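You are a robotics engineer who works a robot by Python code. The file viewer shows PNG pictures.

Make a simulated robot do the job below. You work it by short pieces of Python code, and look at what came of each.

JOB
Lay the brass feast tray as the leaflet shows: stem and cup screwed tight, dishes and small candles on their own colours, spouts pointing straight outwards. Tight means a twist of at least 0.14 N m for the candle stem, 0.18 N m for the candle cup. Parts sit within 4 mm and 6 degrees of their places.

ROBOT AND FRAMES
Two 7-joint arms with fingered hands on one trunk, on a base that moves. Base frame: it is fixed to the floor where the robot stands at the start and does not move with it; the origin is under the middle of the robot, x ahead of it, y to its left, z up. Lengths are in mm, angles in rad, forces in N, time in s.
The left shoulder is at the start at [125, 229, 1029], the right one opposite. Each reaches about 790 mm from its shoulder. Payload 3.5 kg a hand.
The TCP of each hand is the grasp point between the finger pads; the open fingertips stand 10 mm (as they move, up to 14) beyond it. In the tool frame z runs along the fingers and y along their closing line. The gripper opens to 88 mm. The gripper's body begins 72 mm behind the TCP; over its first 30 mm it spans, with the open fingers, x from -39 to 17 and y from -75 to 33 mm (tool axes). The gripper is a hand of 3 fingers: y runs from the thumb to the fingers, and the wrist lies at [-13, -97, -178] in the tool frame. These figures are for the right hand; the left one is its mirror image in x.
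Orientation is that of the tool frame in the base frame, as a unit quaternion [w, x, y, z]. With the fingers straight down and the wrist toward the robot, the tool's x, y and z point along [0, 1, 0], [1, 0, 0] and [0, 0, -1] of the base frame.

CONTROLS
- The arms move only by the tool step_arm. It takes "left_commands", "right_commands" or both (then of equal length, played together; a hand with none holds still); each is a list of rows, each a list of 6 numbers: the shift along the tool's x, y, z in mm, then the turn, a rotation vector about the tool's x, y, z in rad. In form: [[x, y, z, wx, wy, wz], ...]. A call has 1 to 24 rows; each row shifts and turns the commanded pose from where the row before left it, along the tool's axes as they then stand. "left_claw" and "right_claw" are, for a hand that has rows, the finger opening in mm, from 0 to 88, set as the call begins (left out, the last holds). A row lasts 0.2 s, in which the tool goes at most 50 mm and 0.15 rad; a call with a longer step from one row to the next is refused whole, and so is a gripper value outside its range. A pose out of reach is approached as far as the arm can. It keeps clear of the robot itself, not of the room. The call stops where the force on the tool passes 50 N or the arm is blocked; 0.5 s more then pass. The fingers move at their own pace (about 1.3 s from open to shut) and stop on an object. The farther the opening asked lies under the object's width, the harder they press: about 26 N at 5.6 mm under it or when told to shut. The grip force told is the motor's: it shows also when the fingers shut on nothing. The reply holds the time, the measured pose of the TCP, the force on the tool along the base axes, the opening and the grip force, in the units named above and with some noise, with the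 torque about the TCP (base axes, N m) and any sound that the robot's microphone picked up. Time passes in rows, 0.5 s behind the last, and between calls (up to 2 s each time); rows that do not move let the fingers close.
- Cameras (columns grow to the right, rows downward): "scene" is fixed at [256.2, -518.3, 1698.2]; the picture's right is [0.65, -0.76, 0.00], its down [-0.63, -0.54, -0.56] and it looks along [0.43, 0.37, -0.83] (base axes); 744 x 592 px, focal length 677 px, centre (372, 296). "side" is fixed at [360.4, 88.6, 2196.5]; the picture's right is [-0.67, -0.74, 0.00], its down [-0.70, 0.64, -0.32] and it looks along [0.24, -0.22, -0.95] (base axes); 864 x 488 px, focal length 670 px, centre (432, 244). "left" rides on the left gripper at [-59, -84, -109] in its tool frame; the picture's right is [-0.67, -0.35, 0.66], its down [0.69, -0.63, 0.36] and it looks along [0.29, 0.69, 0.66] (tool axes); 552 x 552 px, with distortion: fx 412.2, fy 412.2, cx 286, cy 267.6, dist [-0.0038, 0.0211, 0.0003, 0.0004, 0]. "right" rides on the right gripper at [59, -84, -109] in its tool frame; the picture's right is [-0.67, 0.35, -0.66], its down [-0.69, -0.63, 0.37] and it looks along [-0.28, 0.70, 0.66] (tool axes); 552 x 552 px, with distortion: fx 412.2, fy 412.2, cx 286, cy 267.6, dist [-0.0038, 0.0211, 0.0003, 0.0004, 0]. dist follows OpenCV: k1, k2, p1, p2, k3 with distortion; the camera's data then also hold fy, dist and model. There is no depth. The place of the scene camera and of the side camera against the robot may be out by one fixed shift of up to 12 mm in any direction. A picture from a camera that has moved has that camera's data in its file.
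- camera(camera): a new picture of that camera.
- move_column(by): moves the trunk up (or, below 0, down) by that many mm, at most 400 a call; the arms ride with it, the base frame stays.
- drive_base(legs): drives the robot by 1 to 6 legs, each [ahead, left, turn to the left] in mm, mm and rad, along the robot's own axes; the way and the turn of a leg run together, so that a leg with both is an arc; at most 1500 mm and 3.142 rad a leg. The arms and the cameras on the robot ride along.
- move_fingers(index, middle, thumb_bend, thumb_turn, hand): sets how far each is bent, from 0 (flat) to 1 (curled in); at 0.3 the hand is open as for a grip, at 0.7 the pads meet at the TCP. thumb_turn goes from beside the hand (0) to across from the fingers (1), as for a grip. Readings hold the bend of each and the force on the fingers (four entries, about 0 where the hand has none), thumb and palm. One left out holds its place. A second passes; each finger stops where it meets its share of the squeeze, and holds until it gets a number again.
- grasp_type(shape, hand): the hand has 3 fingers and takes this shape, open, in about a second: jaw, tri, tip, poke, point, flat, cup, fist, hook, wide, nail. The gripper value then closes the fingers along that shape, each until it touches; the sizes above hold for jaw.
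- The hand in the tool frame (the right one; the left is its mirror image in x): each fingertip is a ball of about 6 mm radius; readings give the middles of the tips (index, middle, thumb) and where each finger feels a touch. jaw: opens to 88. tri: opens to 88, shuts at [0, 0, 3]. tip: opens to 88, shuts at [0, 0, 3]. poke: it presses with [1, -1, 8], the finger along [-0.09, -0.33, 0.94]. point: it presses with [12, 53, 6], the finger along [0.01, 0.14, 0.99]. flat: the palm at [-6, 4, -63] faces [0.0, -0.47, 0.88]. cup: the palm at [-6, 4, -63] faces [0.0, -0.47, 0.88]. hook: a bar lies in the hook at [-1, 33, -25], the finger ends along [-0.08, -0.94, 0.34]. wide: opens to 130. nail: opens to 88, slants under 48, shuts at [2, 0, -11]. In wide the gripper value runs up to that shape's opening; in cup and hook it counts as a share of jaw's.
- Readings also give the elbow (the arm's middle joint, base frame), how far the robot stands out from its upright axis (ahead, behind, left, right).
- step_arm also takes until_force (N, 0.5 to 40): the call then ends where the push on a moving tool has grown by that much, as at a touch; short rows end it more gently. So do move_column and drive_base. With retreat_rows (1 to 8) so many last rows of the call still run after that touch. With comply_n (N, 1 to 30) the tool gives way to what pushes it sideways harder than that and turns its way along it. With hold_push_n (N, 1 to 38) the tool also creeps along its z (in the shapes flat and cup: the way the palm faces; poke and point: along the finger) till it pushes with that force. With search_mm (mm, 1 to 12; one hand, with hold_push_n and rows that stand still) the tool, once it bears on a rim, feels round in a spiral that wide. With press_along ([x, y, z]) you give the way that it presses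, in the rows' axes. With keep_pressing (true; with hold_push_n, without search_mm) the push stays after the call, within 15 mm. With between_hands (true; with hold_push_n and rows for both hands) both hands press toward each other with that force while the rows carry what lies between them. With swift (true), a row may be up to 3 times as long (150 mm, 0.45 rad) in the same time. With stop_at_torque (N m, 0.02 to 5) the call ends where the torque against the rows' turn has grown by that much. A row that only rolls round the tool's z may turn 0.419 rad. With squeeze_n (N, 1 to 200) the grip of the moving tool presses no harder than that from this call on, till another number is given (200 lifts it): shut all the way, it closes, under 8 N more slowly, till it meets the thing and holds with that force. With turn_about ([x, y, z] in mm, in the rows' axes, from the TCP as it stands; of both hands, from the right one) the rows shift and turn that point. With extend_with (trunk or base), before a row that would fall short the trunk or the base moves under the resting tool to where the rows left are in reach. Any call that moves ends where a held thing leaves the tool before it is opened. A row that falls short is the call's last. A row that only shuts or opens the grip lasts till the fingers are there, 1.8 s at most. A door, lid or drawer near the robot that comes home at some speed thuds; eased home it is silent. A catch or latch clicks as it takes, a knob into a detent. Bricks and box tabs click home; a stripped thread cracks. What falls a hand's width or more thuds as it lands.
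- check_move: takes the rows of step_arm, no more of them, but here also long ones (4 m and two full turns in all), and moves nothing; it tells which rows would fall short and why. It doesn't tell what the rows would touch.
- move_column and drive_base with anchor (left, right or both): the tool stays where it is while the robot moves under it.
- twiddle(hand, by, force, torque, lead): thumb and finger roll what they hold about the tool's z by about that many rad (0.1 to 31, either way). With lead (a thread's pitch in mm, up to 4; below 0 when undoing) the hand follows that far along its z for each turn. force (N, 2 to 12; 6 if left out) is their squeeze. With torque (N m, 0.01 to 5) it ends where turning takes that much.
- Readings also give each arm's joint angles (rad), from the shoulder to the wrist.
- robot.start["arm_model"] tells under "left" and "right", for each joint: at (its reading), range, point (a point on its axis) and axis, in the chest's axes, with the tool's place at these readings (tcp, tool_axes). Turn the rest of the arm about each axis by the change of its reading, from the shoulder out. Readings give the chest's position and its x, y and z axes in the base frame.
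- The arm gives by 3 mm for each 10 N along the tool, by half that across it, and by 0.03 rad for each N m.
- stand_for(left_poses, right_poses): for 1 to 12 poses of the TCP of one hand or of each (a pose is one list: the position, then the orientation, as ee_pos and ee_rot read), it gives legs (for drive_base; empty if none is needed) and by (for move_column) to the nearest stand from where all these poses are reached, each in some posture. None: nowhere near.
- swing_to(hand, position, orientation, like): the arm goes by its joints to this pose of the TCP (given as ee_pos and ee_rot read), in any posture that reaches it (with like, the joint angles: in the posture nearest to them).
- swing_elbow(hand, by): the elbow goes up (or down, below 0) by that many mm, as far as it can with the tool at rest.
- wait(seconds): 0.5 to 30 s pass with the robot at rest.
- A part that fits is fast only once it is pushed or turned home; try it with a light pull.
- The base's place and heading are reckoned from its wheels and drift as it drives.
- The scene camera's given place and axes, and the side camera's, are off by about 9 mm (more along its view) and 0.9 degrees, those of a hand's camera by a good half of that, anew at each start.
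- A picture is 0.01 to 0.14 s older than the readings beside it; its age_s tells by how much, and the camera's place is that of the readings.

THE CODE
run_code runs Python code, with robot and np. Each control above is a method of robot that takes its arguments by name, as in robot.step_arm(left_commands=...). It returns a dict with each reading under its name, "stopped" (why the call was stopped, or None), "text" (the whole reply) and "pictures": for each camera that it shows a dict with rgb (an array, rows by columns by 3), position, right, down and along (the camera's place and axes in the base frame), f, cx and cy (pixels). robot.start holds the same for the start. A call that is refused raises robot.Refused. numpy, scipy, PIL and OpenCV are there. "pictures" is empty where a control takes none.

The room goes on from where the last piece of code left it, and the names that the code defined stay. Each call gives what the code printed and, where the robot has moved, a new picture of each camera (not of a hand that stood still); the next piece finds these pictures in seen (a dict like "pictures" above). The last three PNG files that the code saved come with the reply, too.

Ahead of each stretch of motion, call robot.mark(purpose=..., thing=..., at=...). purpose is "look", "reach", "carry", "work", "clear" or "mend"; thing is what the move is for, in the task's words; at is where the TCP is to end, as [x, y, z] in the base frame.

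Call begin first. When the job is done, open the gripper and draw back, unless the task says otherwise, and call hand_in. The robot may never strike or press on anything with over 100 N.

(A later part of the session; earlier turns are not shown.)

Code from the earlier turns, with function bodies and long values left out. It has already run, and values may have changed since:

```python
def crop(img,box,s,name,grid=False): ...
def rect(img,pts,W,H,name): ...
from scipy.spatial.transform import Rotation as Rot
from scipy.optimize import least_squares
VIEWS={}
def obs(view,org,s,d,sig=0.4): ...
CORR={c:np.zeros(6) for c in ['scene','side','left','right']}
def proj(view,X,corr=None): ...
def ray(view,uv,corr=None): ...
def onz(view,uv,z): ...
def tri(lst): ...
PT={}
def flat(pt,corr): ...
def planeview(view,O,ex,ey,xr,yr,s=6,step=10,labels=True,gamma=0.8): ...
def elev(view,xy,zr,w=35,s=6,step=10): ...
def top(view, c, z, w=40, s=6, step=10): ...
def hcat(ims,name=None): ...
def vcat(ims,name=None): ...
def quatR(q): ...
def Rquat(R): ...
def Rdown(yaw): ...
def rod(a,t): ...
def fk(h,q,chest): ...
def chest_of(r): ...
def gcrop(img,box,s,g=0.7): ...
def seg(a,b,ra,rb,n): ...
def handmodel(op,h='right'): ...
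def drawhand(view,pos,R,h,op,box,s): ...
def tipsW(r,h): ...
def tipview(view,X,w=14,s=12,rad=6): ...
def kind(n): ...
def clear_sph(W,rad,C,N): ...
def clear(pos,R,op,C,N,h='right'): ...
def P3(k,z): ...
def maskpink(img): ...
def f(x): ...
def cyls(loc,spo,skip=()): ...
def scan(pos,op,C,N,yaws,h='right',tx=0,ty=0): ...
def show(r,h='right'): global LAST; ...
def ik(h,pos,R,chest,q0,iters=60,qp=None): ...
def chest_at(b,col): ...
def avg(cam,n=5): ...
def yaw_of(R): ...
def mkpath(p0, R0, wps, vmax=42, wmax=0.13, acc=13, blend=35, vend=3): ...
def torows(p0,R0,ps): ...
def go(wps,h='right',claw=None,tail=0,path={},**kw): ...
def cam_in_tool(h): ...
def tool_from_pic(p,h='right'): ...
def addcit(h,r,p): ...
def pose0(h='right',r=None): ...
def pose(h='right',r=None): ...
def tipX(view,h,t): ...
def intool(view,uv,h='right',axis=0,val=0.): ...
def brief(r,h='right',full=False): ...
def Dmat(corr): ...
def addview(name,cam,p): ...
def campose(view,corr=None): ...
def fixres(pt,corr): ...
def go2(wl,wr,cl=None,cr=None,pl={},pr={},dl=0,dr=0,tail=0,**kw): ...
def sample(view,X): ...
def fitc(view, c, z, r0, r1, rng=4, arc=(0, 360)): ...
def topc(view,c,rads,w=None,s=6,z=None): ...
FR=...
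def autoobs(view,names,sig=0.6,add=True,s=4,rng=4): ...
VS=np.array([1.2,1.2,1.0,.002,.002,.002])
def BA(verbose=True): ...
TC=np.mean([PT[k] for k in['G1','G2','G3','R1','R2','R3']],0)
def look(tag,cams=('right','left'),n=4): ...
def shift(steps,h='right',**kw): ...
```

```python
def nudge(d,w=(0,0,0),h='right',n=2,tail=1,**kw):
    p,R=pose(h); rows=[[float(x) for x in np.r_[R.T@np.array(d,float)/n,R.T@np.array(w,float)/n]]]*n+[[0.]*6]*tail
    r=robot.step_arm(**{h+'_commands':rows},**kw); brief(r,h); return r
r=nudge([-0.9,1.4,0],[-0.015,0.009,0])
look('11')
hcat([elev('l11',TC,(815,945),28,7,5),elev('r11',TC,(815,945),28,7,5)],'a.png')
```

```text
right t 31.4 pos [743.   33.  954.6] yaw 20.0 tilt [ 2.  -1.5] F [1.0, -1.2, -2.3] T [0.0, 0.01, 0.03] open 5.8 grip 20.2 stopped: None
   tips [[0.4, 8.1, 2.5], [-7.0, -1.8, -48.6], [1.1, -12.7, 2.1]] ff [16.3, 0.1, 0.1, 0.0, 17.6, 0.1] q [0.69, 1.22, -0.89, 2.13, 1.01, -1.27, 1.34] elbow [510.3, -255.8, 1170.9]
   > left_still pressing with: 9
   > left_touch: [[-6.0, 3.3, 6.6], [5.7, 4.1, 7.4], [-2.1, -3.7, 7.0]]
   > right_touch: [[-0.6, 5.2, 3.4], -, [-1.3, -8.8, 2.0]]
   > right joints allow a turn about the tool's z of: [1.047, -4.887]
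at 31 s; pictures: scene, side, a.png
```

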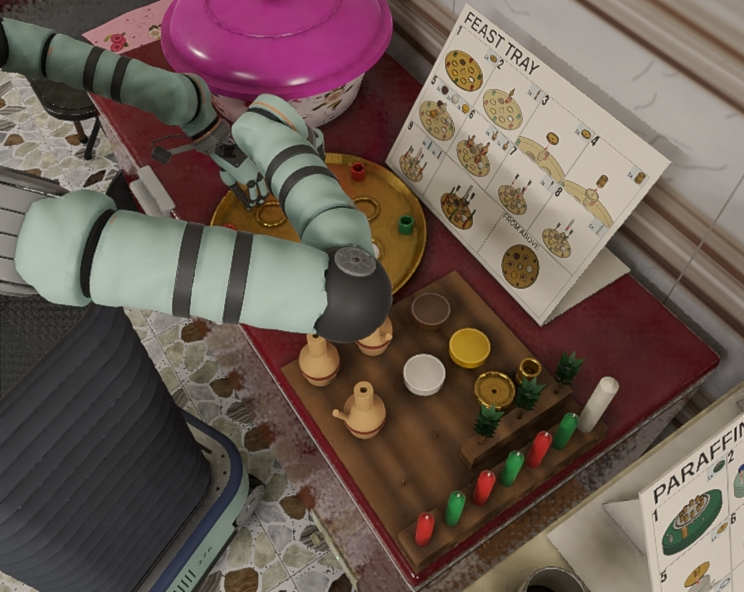

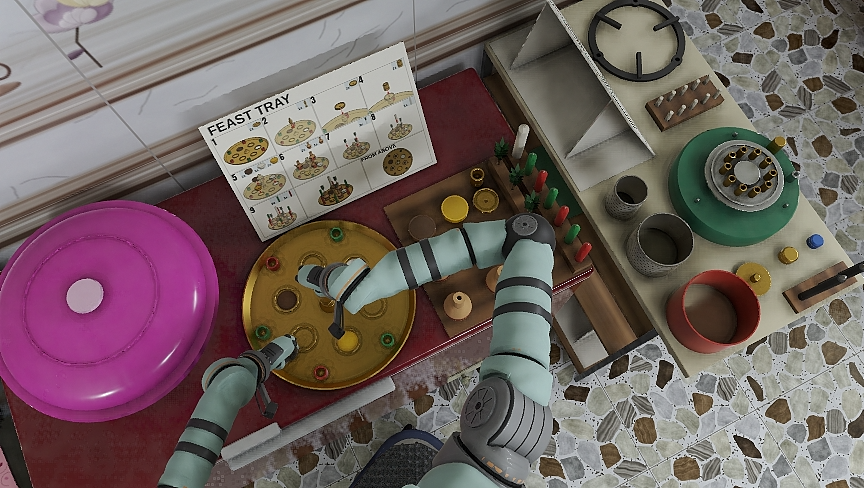

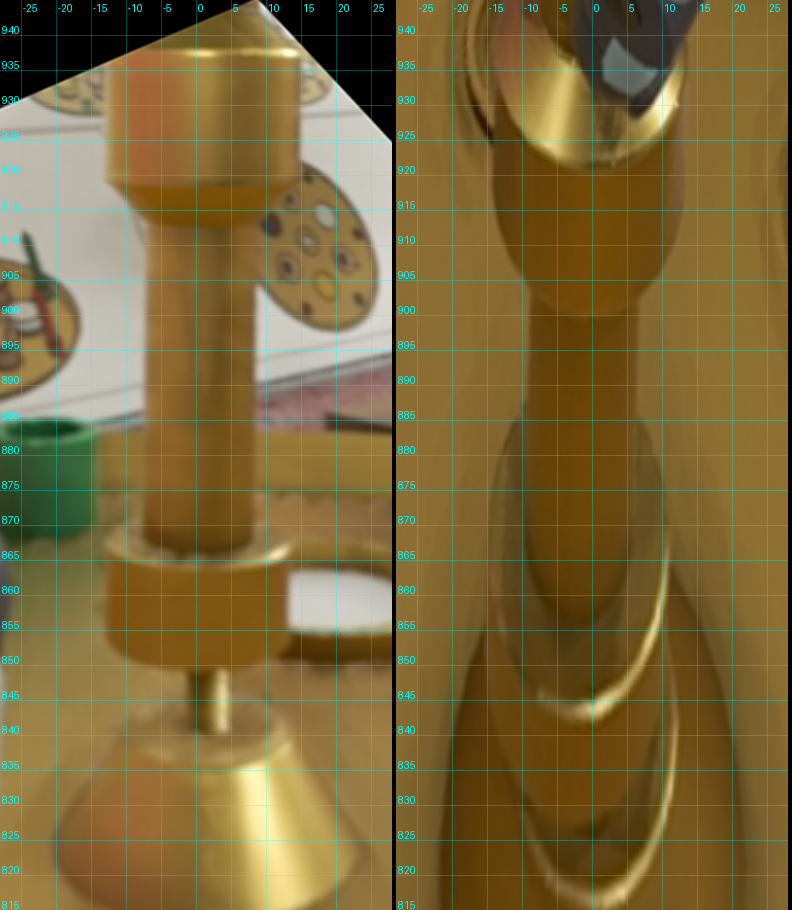

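```python
r=nudge([-0.4,-1.6,0.3],n=1,tail=0)
look('12')
r=robot.step_arm(right_commands=[[0]*6]*3,hold_push_n=6,search_mm=3); brief(r)
look('13')
hcat([elev('l12',TC,(815,945),28,7,5),elev('r12',TC,(815,945),28,7,5),elev('l13',TC,(815,945),28,7,5),elev('r13',TC,(815,945),28,7,5)],'a.png')
```

```text
right t 32.0 pos [740.5  31.5 955.1] yaw 19.9 tilt [ 2.  -1.5] F [0.0, -0.1, -2.2] T [-0.01, 0.0, 0.01] open 5.8 grip 20.2 stopped: None
   tips [[0.4, 8.1, 2.5], [-7.0, -1.8, -48.6], [1.1, -12.7, 2.1]] ff [16.5, 0.0, 0.0, 0.0, 17.6, 0.1] q [0.69, 1.23, -0.89, 2.13, 1.01, -1.26, 1.33] elbow [510.7, -255.2, 1172.8]
   > left_still pressing with: 9
   > left_touch: [[-6.3, 3.1, 7.4], [6.2, 2.7, 7.4], [-0.7, -3.5, 7.2]]
   > right_touch: [[0.7, 4.3, 2.9], -, [-1.4, -8.4, 1.8]]
   > right joints allow a turn about the tool's z of: [1.047, -4.887]
right t 38.9 pos [739.8  38.5 942.2] yaw 20.0 tilt [ 1.9 -1.5] F [-1.8, 2.0, 0.4] T [-0.04, 0.01, 0.01] open 0.2 grip 20.3 stopped: stopped in row 3 (right hand): the held thing left the tool; the commanded pose is now the measured one
   tips [[0.6, 3.5, 3.2], [-6.6, -2.5, -44.2], [4.1, -1.8, 2.2]] ff [0.0, 0.0, 0.0, 0.1, 0.0, 0.0] q [0.67, 1.18, -0.9, 2.11, 0.97, -1.26, 1.34] elbow [510.1, -251.9, 1159.7]
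   > left_mean force: [0.5, -0.67, 9.1]
   > left_still pressing with: 9
   > left_touch: [[-7.2, 5.1, 7.8], [6.1, 5.7, 9.0], [-1.1, -7.4, 8.8]]
   > right_mean force: [-0.19, 2.15, 1.16]
   > right joints allow a turn about the tool's z of: [1.047, -4.887]
   > the right tool went since the first touch: [-1.5, 5.9, -3.6]
   > stopped in row 3 (right hand): the held thing left the tool; the commanded pose is now the measured one
at 39 s; pictures: scene, right, side, a.png
```

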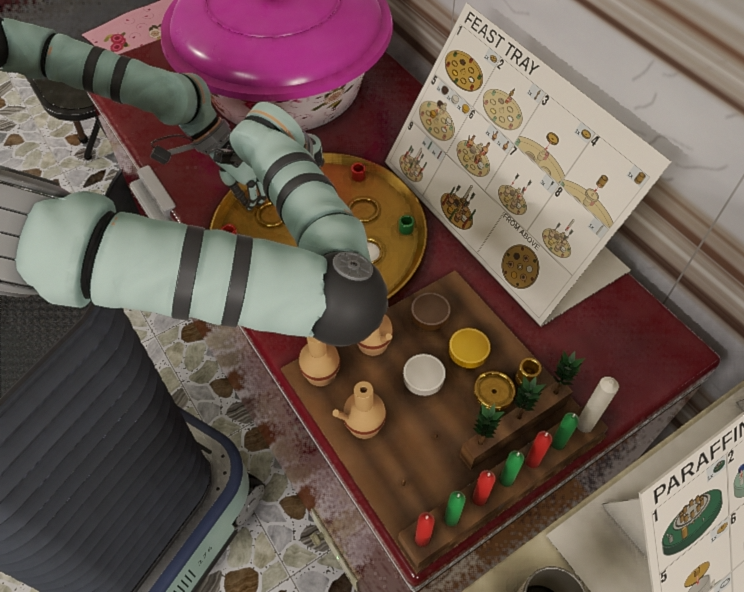

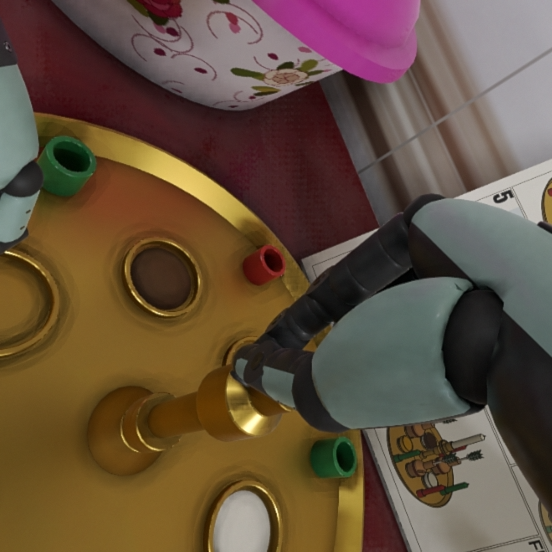

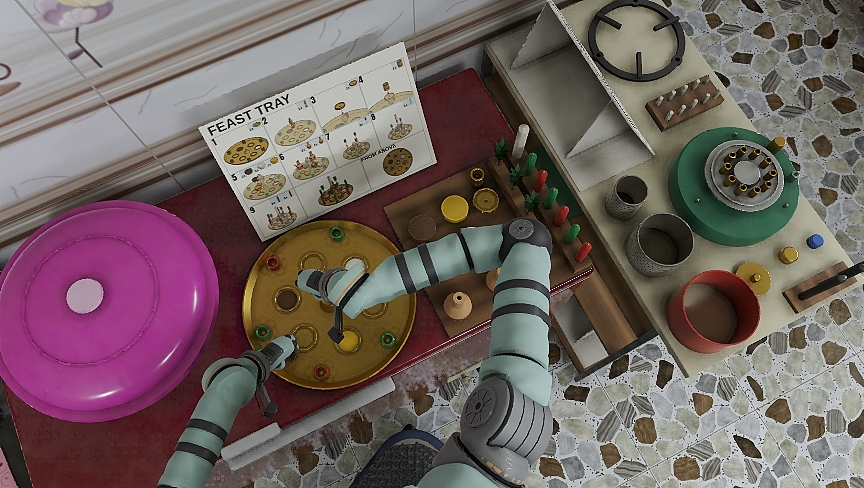

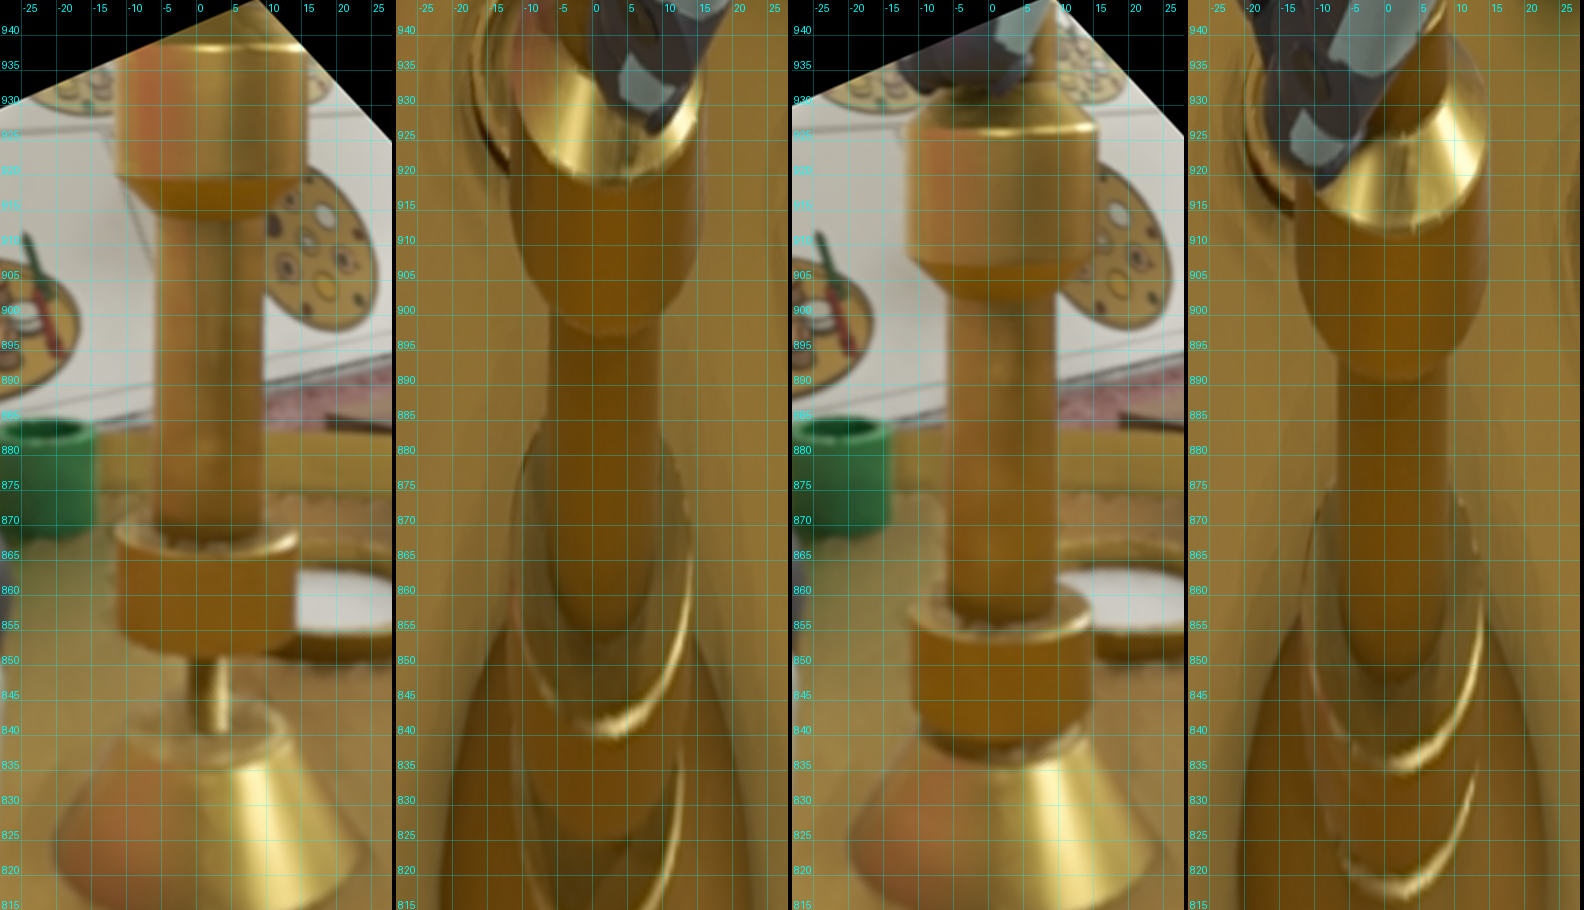

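```python
def localize(view,names,rng=4,show=None,extra=()):
    CORR['v_'+view]=np.zeros(6); uv=[];ims=[];X=[]
    for k in names:
        a,b,rads=FR[k[0]]; c=fitc(view,PT[k],PT[k][2],a,b,rng); uv.append(proj(view,c)); X.append(PT[k]); ims.append(topc(view,c,rads,s=3,w=33))
    for Xk,u in extra: X.append(Xk); uv.append(u)
    X=np.array(X); uv=np.array(uv)
    def f(x):
        c=dict(CORR); c['v_'+view]=x*VS; return np.r_[((proj(view,X,c)-uv)/0.6).ravel(),x]
    s=least_squares(f,np.zeros(6),loss='soft_l1',f_scale=1.5); CORR['v_'+view]=s.x*VS
    print('loc',view,CORR['v_'+view][:3],np.degrees(CORR['v_'+view][3:]).round(2).tolist(),'res px',np.linalg.norm(proj(view,X)-uv,axis=1))
    return hcat(ims) if ims else None
def toolpose(view):
    h=VIEWS[view]['cam']; p,R=tool_from_pic(VIEWS[view],h); e=CORR.get('v_'+view,np.zeros(6)); Re=Rot.from_rotvec(e[3:]).as_matrix(); c=VIEWS[view]['pos']
    return c+e[:3]+Re@(p-c),Re@R
for v in['r7','r8','r9','r10','r11','r12','r13']:
    localize(v,['G1','R1','rB']+(['G2'] if v=='r13' else [])); print('   ',toolpose(v)[0],tool_from_pic(VIEWS[v])[0])
```

```text
loc r7 [0.2 0.2 0.3] [0.02, -0.01, -0.0] res px [0.2 0.1 0.3]
    [740.6  33.5 959.3] [740.3  33.4 959.1]
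loc r8 [-0.8 -1.4 -0.9] [-0.03, 0.07, -0.05] res px [0.2 0.2 0.3]
    [740.8  31.1 954.1] [741.7  32.7 955.1]
loc r9 [0.4 1.2 0.3] [0.05, -0.02, 0.01] res px [0.3 0.2 0.2]
    [740.9  31.9 953.6] [740.5  30.6 953.2]
loc r10 [-0.  -0.2  0. ] [0.01, 0.02, -0.03] res px [0.4 0.  0.4]
    [741.7  31.  955.2] [741.8  31.2 955.3]
loc r11 [-1.5  0.6  0.1] [0.03, 0.04, 0.01] res px [0.3 0.2 0.3]
    [741.6  33.6 954.7] [743.1  33.  954.7]
loc r12 [0.6 0.2 0.7] [0.01, -0.04, 0.01] res px [0.2 0.1 0.3]
    [741.1  31.8 955.8] [740.5  31.5 955. ]
loc r13 [-0.4  0.9 -1. ] [0.02, 0.05, 0.05] res px [0.1 0.1 0.3 0.2]
    [739.4  39.5 941.2] [739.8  38.5 942.2]
at 39 s; pictures: none, as the robot has not moved
```

```python
robot.mark(purpose="mend",thing="candle stem",at=[740.2,31.4,943.3])
p,R=toolpose('r13'); w=Rot.from_matrix(Rdown(20)@R.T).as_rotvec(); d=np.array([740.2,31.4,943.3])-p
rows=[[0.]*6]*2+[[float(x) for x in np.r_[R.T@d/3,R.T@w/3]]]*3
r=robot.step_arm(right_commands=rows,right_claw=30); brief(r)
look('14'); localize('r14',['G1','R1','rB']); print(toolpose('r14')[0])
hcat([elev('l14',TC,(815,945),28,7,5),gcrop(VIEWS['r14']['rgb'],(60,260,360,500),3.6)],'a.png')
```

```text
right t 41.0 pos [740.7  31.1 943.9] yaw 20.0 tilt [0.1 0.2] F [0.4, 0.1, -0.7] T [0.0, 0.02, -0.01] open 30.2 grip 0.1 stopped: None
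   tips [[0.3, 20.4, 3.5], [-7.3, -2.6, -39.9], [0.8, -22.0, 2.2]] ff [0.0, 0.1, 0.1, 0.0, 0.1, 0.0] q [0.67, 1.22, -0.89, 2.09, 1.03, -1.21, 1.3] elbow [508.7, -258.5, 1166.0]
   > left_still pressing with: 9
   > left_touch: [[-7.0, 4.5, 7.8], [6.5, 3.2, 8.6], [-1.8, -7.4, 9.4]]
   > right joints allow a turn about the tool's z of: [1.047, -4.887]
loc r14 [-0.2  0.7  0.2] [0.04, 0.01, -0.01] res px [0.2 0.1 0.2]
[740.4  31.8 944. ]
at 41 s; pictures: scene, right, side, a.png
```

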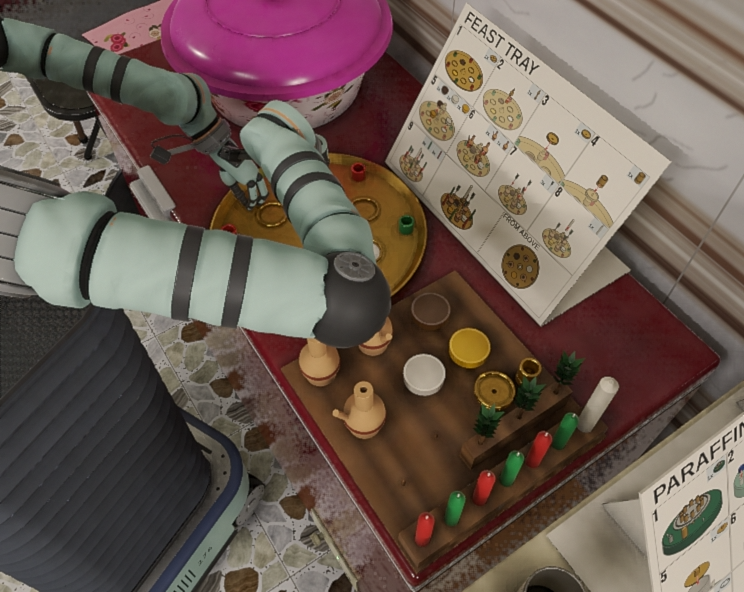

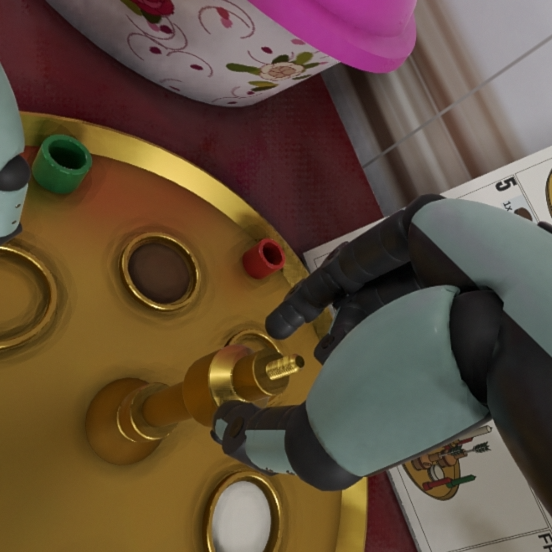

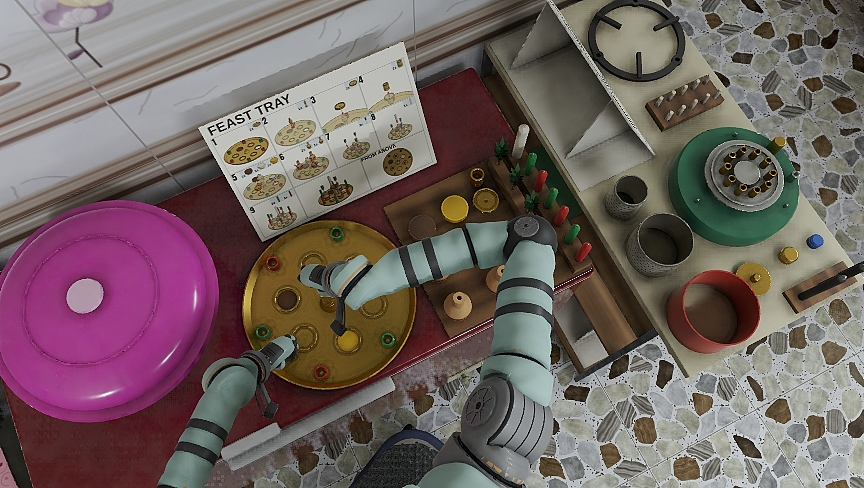

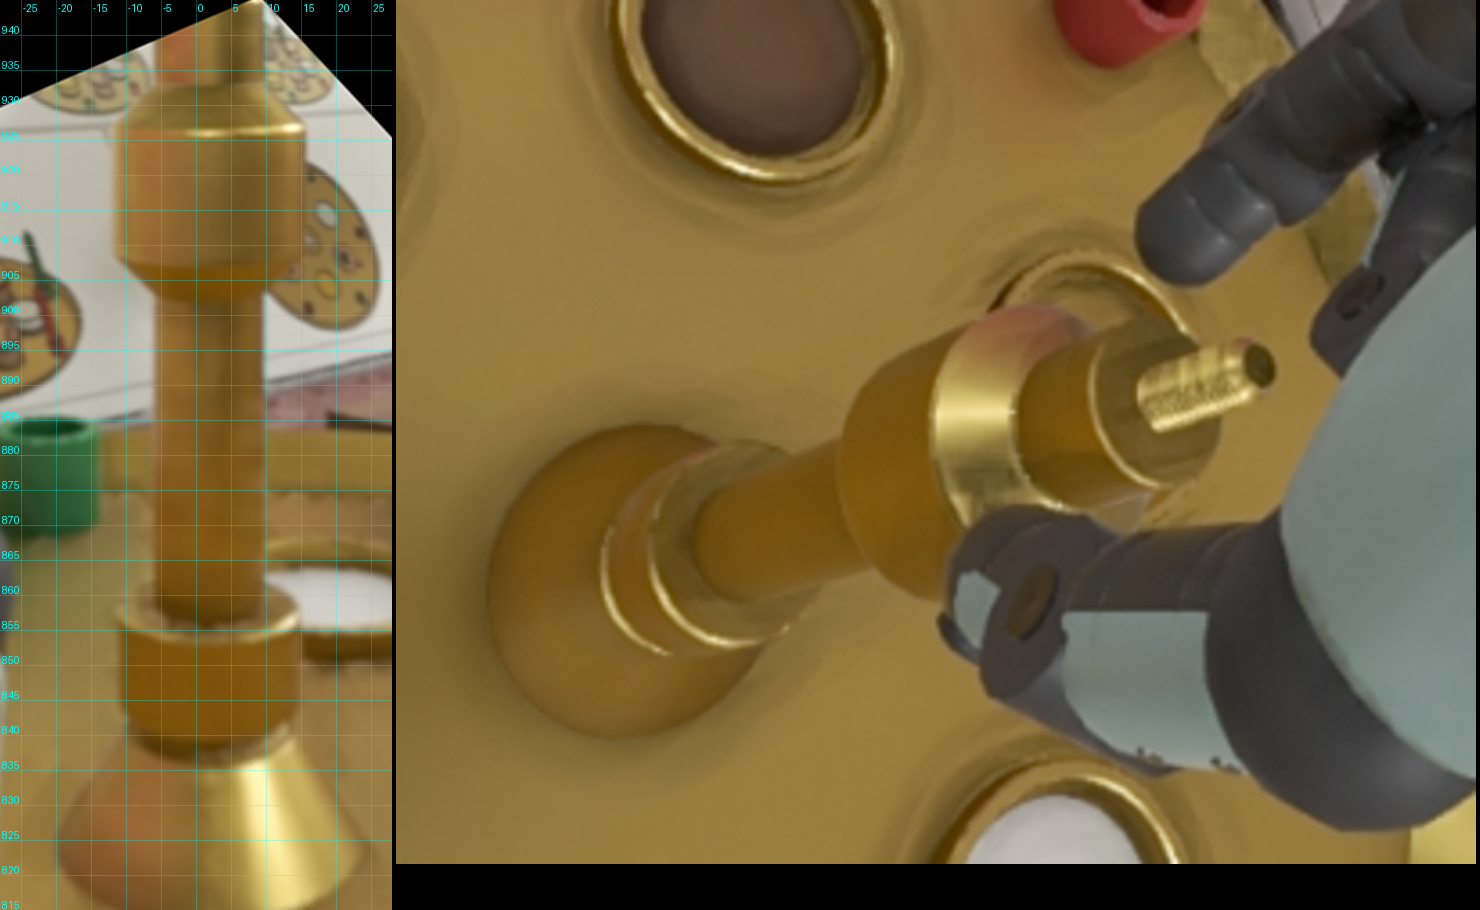

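```python
robot.mark(purpose="work",thing="candle stem",at=[740.3,31.6,941])
r=robot.twiddle(hand='right',by=8,force=7,torque=0.2,lead=1.0); brief(r)
look('15'); localize('r15',['G1','R1','rB']); print(toolpose('r15')[0])
hcat([elev('l14',TC,(825,945),22,7,5),elev('l15',TC,(825,945),22,7,5),gcrop(VIEWS['r15']['rgb'],(60,260,360,500),3.6)],'a.png')
```

```text
right t 67.9 pos [741.2  30.8 943.3] yaw 19.9 tilt [ 0.1 -0. ] F [-0.1, 0.3, -0.4] T [-0.01, -0.03, -0.01] open 11.7 grip 0.0 stopped: None
   tips [[5.8, 13.3, 3.3], [-7.3, -1.8, -43.2], [-6.3, -15.7, 3.1]] ff [0.0, 0.1, 0.0, 0.1, 0.1, 0.1] q [0.66, 1.22, -0.89, 2.09, 1.02, -1.21, 1.3] elbow [508.7, -258.5, 1166.0]
   > left_mean force: [-0.66, 0.08, 9.38]
   > left_still pressing with: 9
   > left_touch: [[-7.0, 4.4, 9.0], [6.8, 4.6, 8.8], [-2.3, -6.5, 9.0]]
   > right_mean force: [1.0, 1.25, 0.19]
   > fingers rolled: 8.046
   > strokes: 12
loc r15 [-1.   1.1 -0.1] [0.04, 0.05, 0.02] res px [0.3 0.2 0.4]
[740.1  32.  943. ]
at 68 s; pictures: scene, right, side, a.png
```

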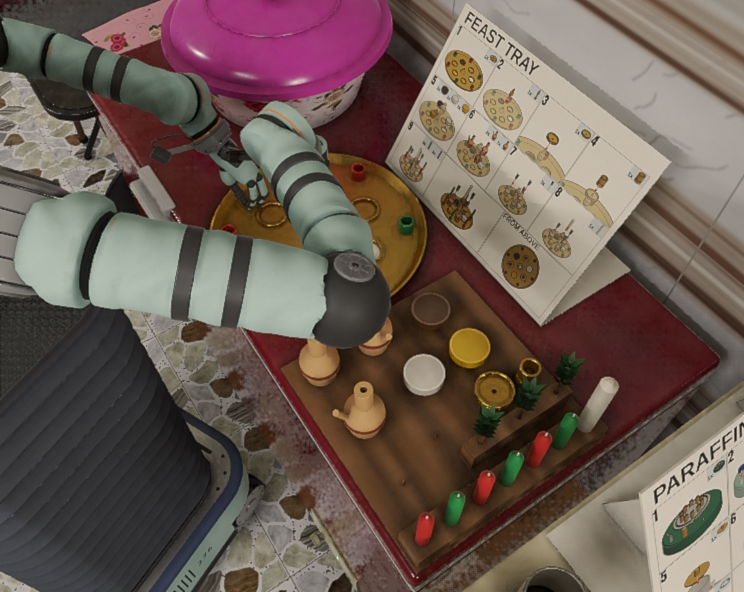

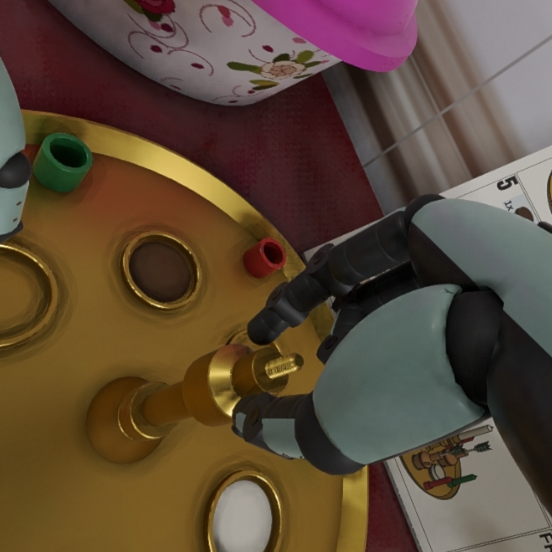

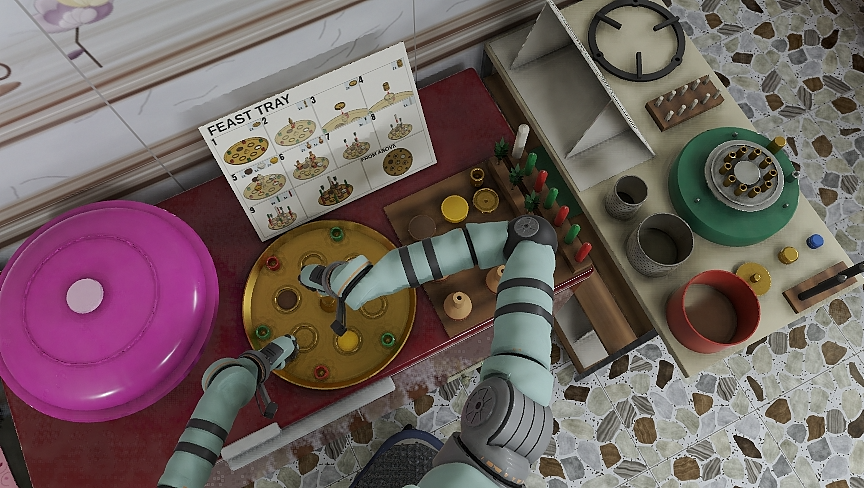

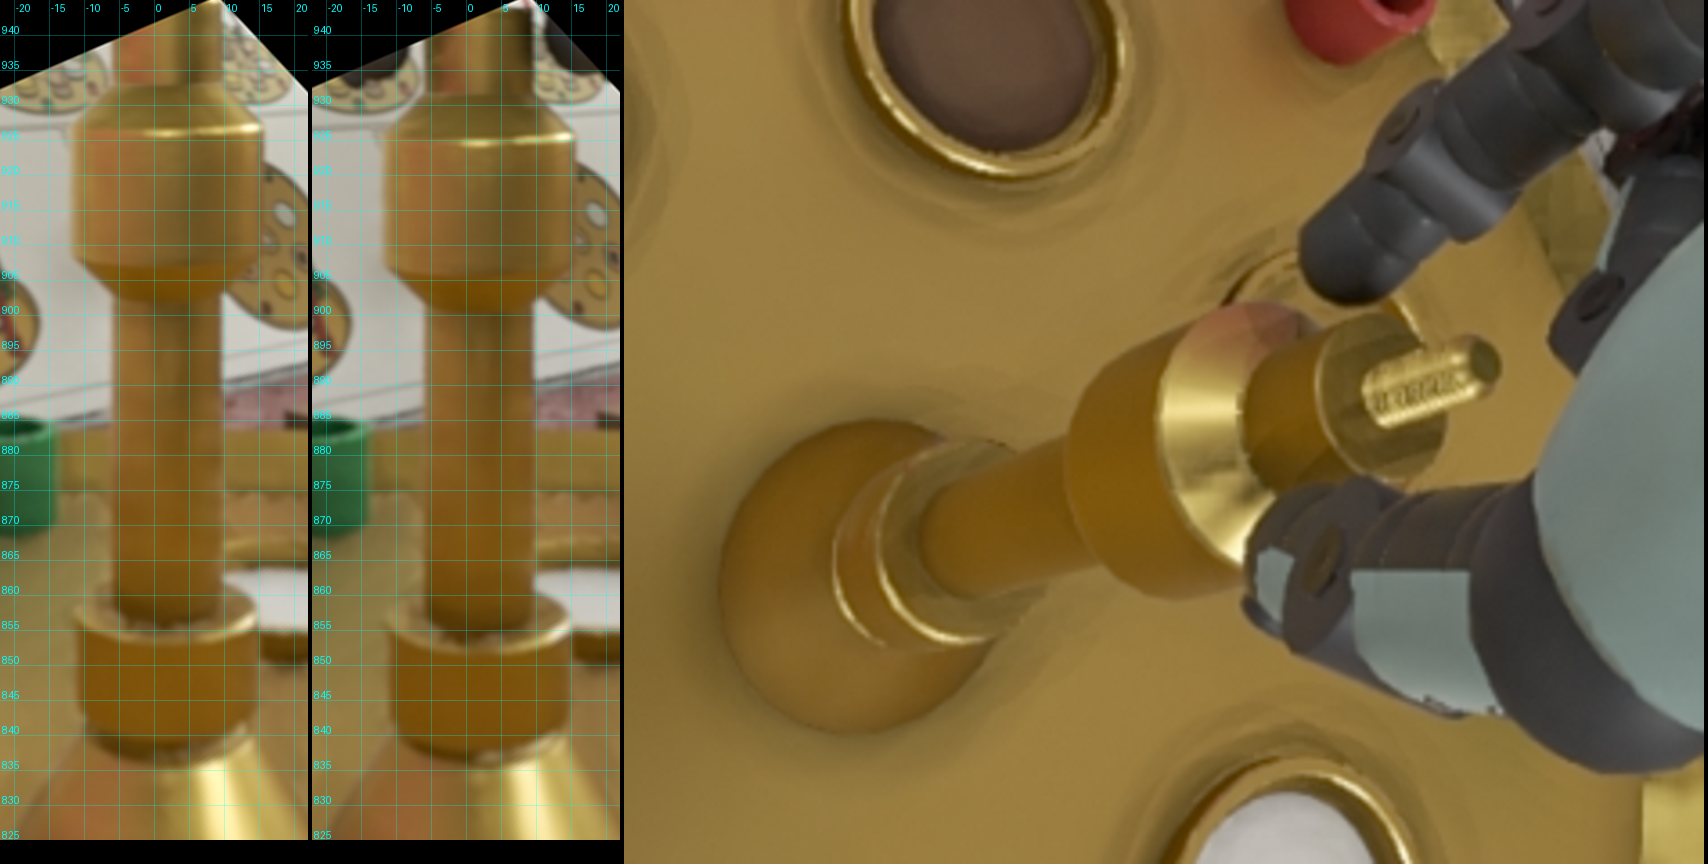

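```python
r=robot.twiddle(hand='right',by=19,force=7,torque=0.2,lead=1.1); brief(r)
look('16'); localize('r16',['G1','R1','rB']); print(toolpose('r16')[0])
hcat([elev('l15',TC,(825,945),22,7,5),elev('l16',TC,(825,945),22,7,5),gcrop(VIEWS['r16']['rgb'],(60,260,360,500),3.6)],'a.png')
```

```text
right t 140.0 pos [752.5  20.1 941.1] yaw 67.5 tilt [0.3 0. ] F [3.5, -1.3, 0.4] T [-0.04, 0.0, 0.05] open 0.0 grip 20.1 stopped: the grip shut on nothing
   tips [[3.3, -6.8, -1.9], [-6.6, -1.1, -44.4], [-5.1, 6.0, -0.2]] ff [0.0, 0.0, 0.1, 0.0, 0.1, 0.0] q [0.8, 1.29, -1.01, 1.78, 1.88, -0.83, -0.28] elbow [517.4, -259.6, 1197.5]
   > left_mean force: [-0.52, 0.75, 9.39]
   > left_still pressing with: 9
   > left_touch: [[-8.1, 6.0, 8.7], [6.0, 5.1, 9.8], [-3.4, -8.4, 9.0]]
   > right_mean force: [3.66, -0.05, 0.37]
   > fingers rolled: 14.626
   > strokes: 18
   > stopped: the grip shut on nothing
loc r16 [-0.5 -0.2  0.9] [0.06, 0.04, -0.06] res px [1.  3.  0.4]
[751.9  19.9 941.9]
at 140 s; pictures: scene, right, side, a.png
```

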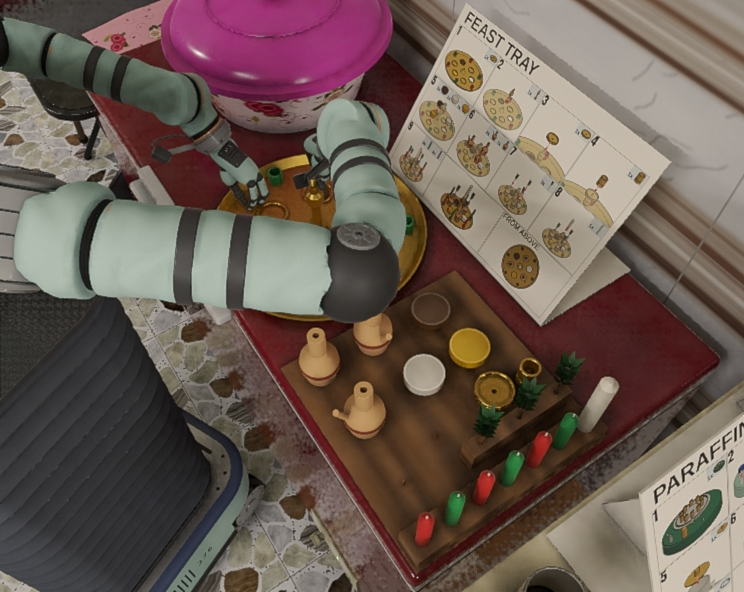

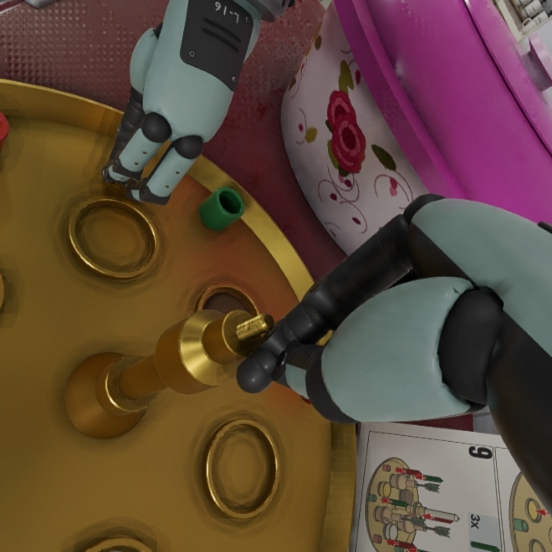

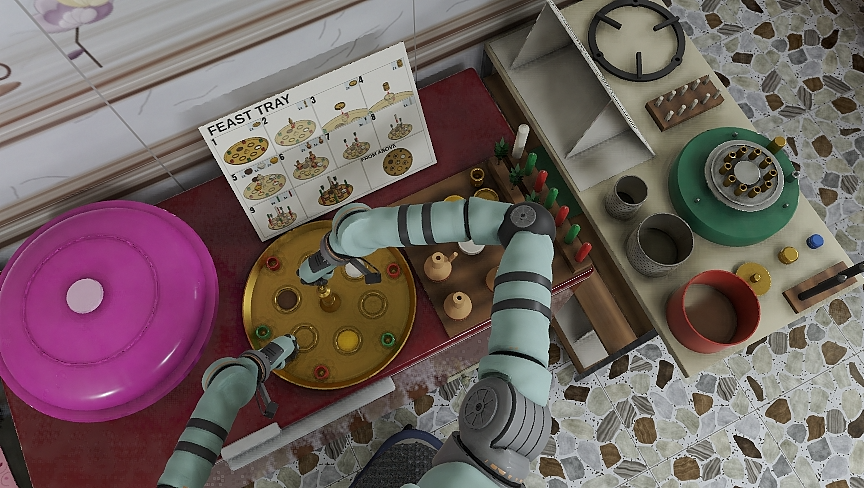

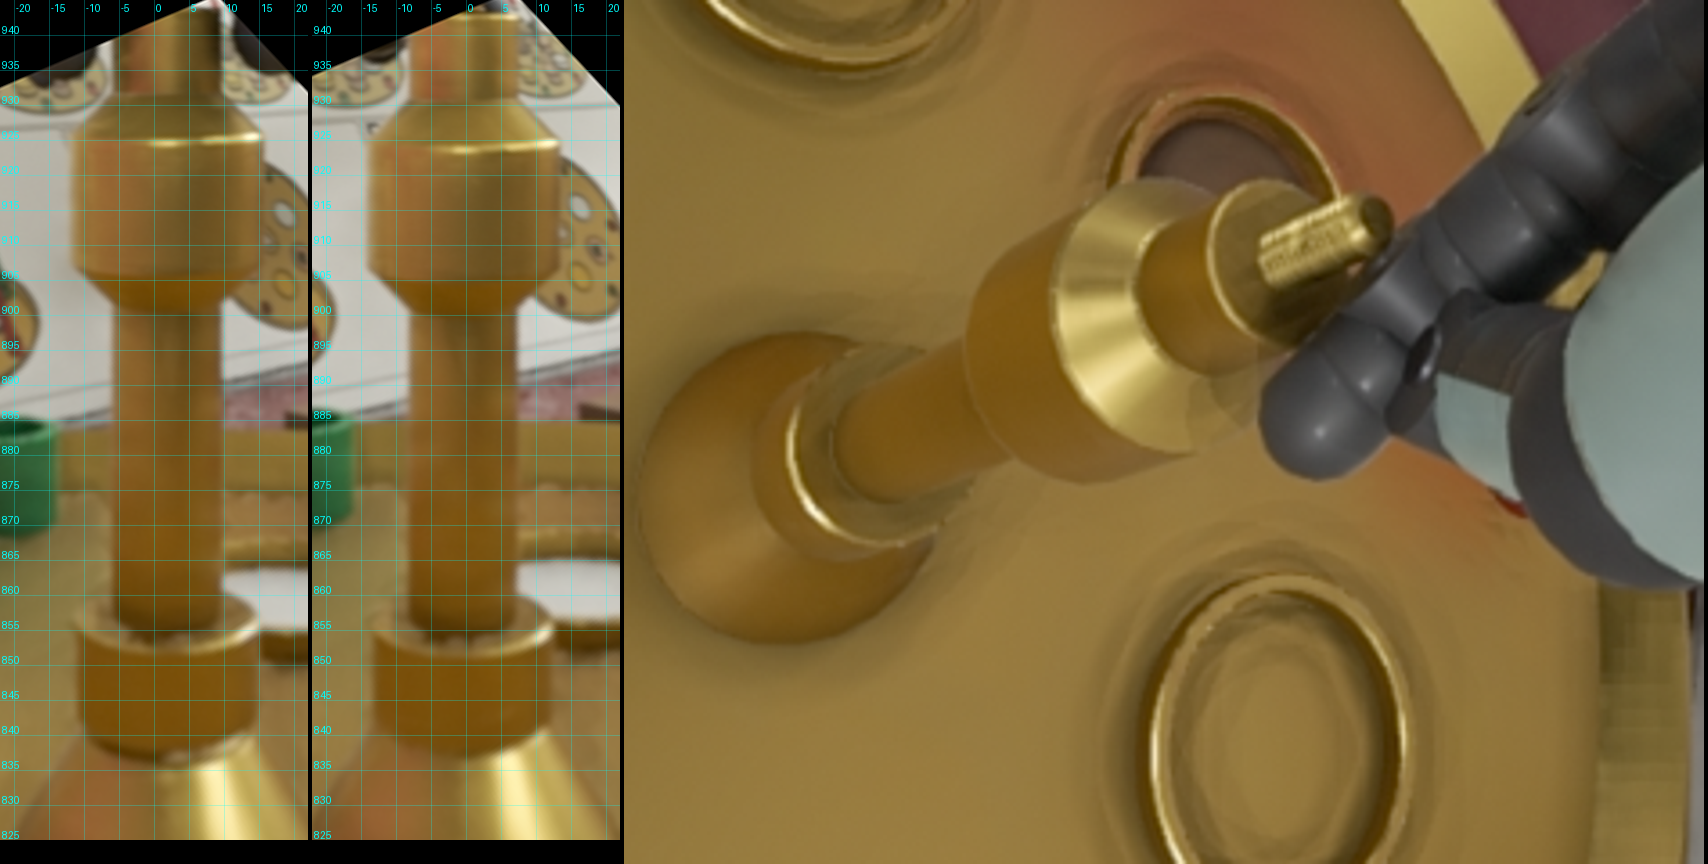

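```python
robot.mark(purpose="mend",thing="candle stem",at=[738,32,918])
r=robot.grasp_type(shape='jaw',hand='right'); brief(r)
look('17',['right']); localize('r17',['G1','rYB','rP']); p,R=toolpose('r17'); print(p)
AX=np.array([740.4,29.9,0.]); OFFJ=np.array([-3,-1,0.])
def goto(view,wps,h='right',claw=None,tail=0,path={},**kw):
    p0,R0=toolpose(view); rows=torows(p0,R0,mkpath(p0,R0,wps,**path))+[[0.]*6]*tail
    if claw is not None: kw[h+'_claw']=claw
    while rows:
        r=robot.step_arm(**{h+'_commands':rows[:24]},**kw); rows=rows[24:]
        if r['stopped']: break
    brief(r,h); return r
Rg=Rdown(67); tg=AX-Rg@OFFJ
r=goto('r17',[(tg+[0,0,937],Rg,8),(tg+[0,0,918],None)],claw=50,path=dict(vmax=12,acc=6,vend=2))
look('18'); localize('r18',['G1','rYB','rP']); print(toolpose('r18')[0],tg)
hcat([elev('l18',TC,(825,945),30,7,5),gcrop(VIEWS['r18']['rgb'],(60,260,360,500),3.6)],'a.png')
```

```text
right t 140.9 pos [752.   20.6 940.8] yaw 67.5 tilt [0.3 0. ] F [-0.5, -1.4, 0.3] T [0.03, 0.01, -0.03] open 78.3 grip 0.0 stopped: None
   tips [[4.0, 45.5, 3.2], [-8.2, 46.0, 2.7], [-0.8, -42.8, 3.4]] ff [0.0, 0.1, 0.1, 0.0, 0.1, 0.1] q [0.81, 1.28, -1.01, 1.78, 1.88, -0.84, -0.28] elbow [518.5, -259.4, 1200.0]
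   > left_still pressing with: 9
   > left_touch: [[-7.6, 7.2, 9.7], [6.6, 4.8, 9.7], [-2.1, -8.2, 10.2]]
loc r17 [-0.   0.8 -0.2] [0.03, 0.02, -0.01] res px [0.1 0.3 0.2]
[751.7  22.7 940.8]
right t 144.4 pos [737.4  31.  917.6] yaw 66.9 tilt [0.2 0.1] F [-0.6, -0.6, 0.7] T [0.0, 0.0, -0.01] open 50.2 grip 0.0 stopped: None
   tips [[4.8, 31.5, 2.3], [-8.5, 31.3, 4.1], [0.5, -30.3, 3.0]] ff [0.1, 0.0, 0.0, 0.0, 0.1, 0.0] q [0.77, 1.26, -1.04, 1.82, 1.77, -0.78, -0.23] elbow [515.0, -259.0, 1184.1]
   > left_still pressing with: 9
   > left_touch: [[-8.3, 6.1, 9.1], [5.9, 4.8, 9.8], [-2.6, -7.5, 10.6]]
   > right joints allow a turn about the tool's z of: [1.92, -4.014]
loc r18 [-0.3 -0.2  1.8] [0.02, -0.01, -0.03] res px [0.4 0.7 0.5]
[737.1  30.7 919.5] [738.  32.   0.]
at 144 s; pictures: scene, right, side, a.png
```

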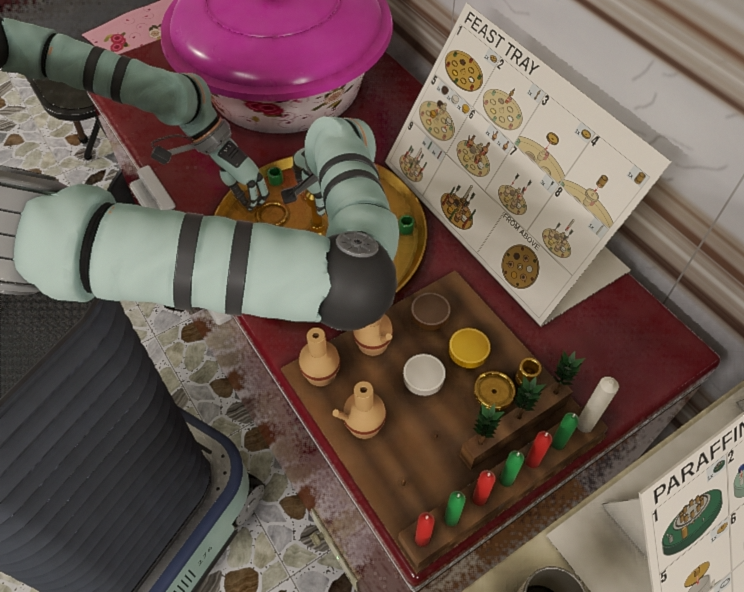

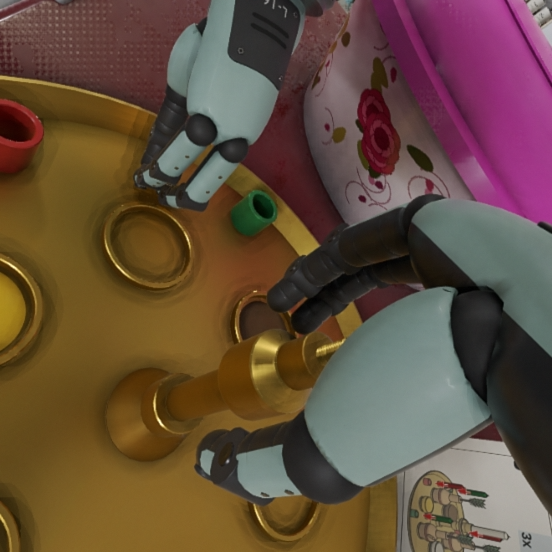

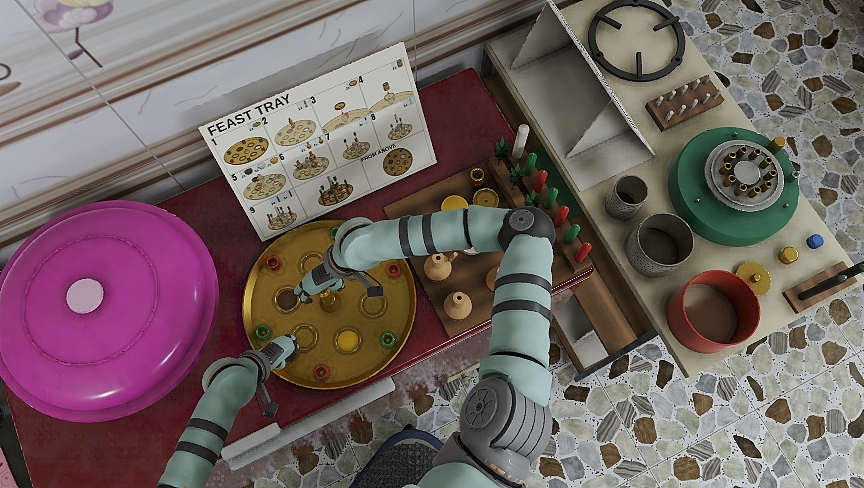

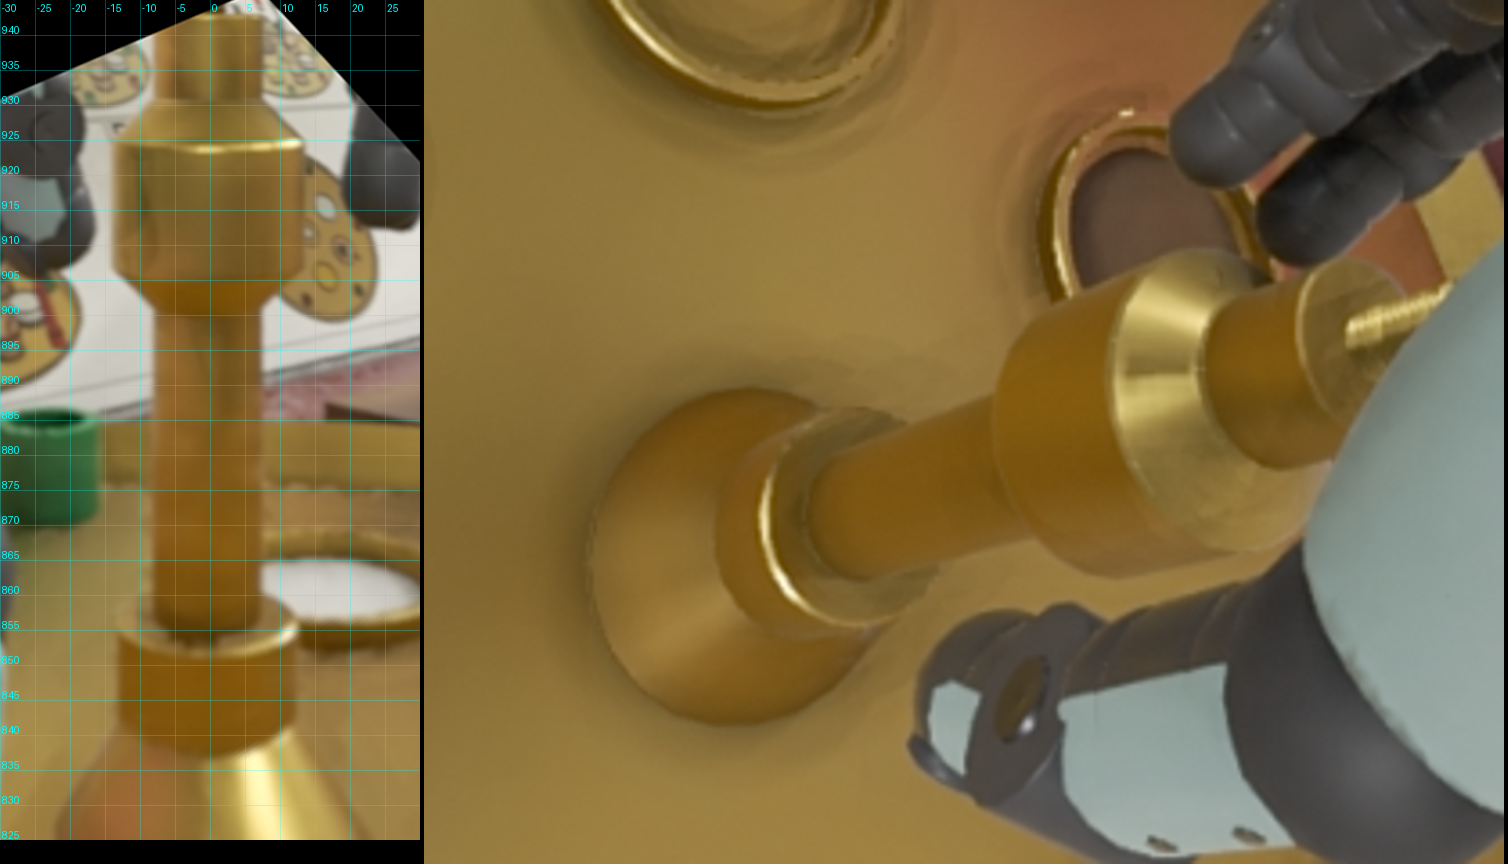

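```python
robot.mark(purpose="work",thing="candle stem",at=[738,32,918])
r=robot.step_arm(right_commands=[[0]*6],right_claw=0,squeeze_n=26); brief(r)
```

```text
right t 146.3 pos [737.2  31.  917.5] yaw 66.9 tilt [0.2 0.1] F [-1.0, 0.6, -1.2] T [-0.03, 0.01, -0.02] open 18.1 grip 18.2 stopped: None
   tips [[6.6, 14.5, 2.4], [-8.9, 16.5, 3.7], [0.9, -17.5, 2.3]] ff [8.5, 8.2, 0.0, 0.0, 16.6, 0.0] q [0.77, 1.26, -1.04, 1.82, 1.77, -0.78, -0.23] elbow [515.0, -259.0, 1184.1]
   > left_mean force: [-0.16, 0.18, 9.17]
   > left_still pressing with: 9
   > left_touch: [[-8.4, 6.2, 10.5], [5.6, 4.4, 10.0], [-2.1, -8.5, 9.8]]
   > right_mean force: [-0.18, 0.45, 0.06]
   > right_touch: [[4.3, 11.8, 3.0], [-8.1, 12.9, 3.8], [0.1, -14.5, 2.6]]
   > right joints allow a turn about the tool's z of: [1.92, -4.014]
at 146 s; pictures: scene, right, side
```

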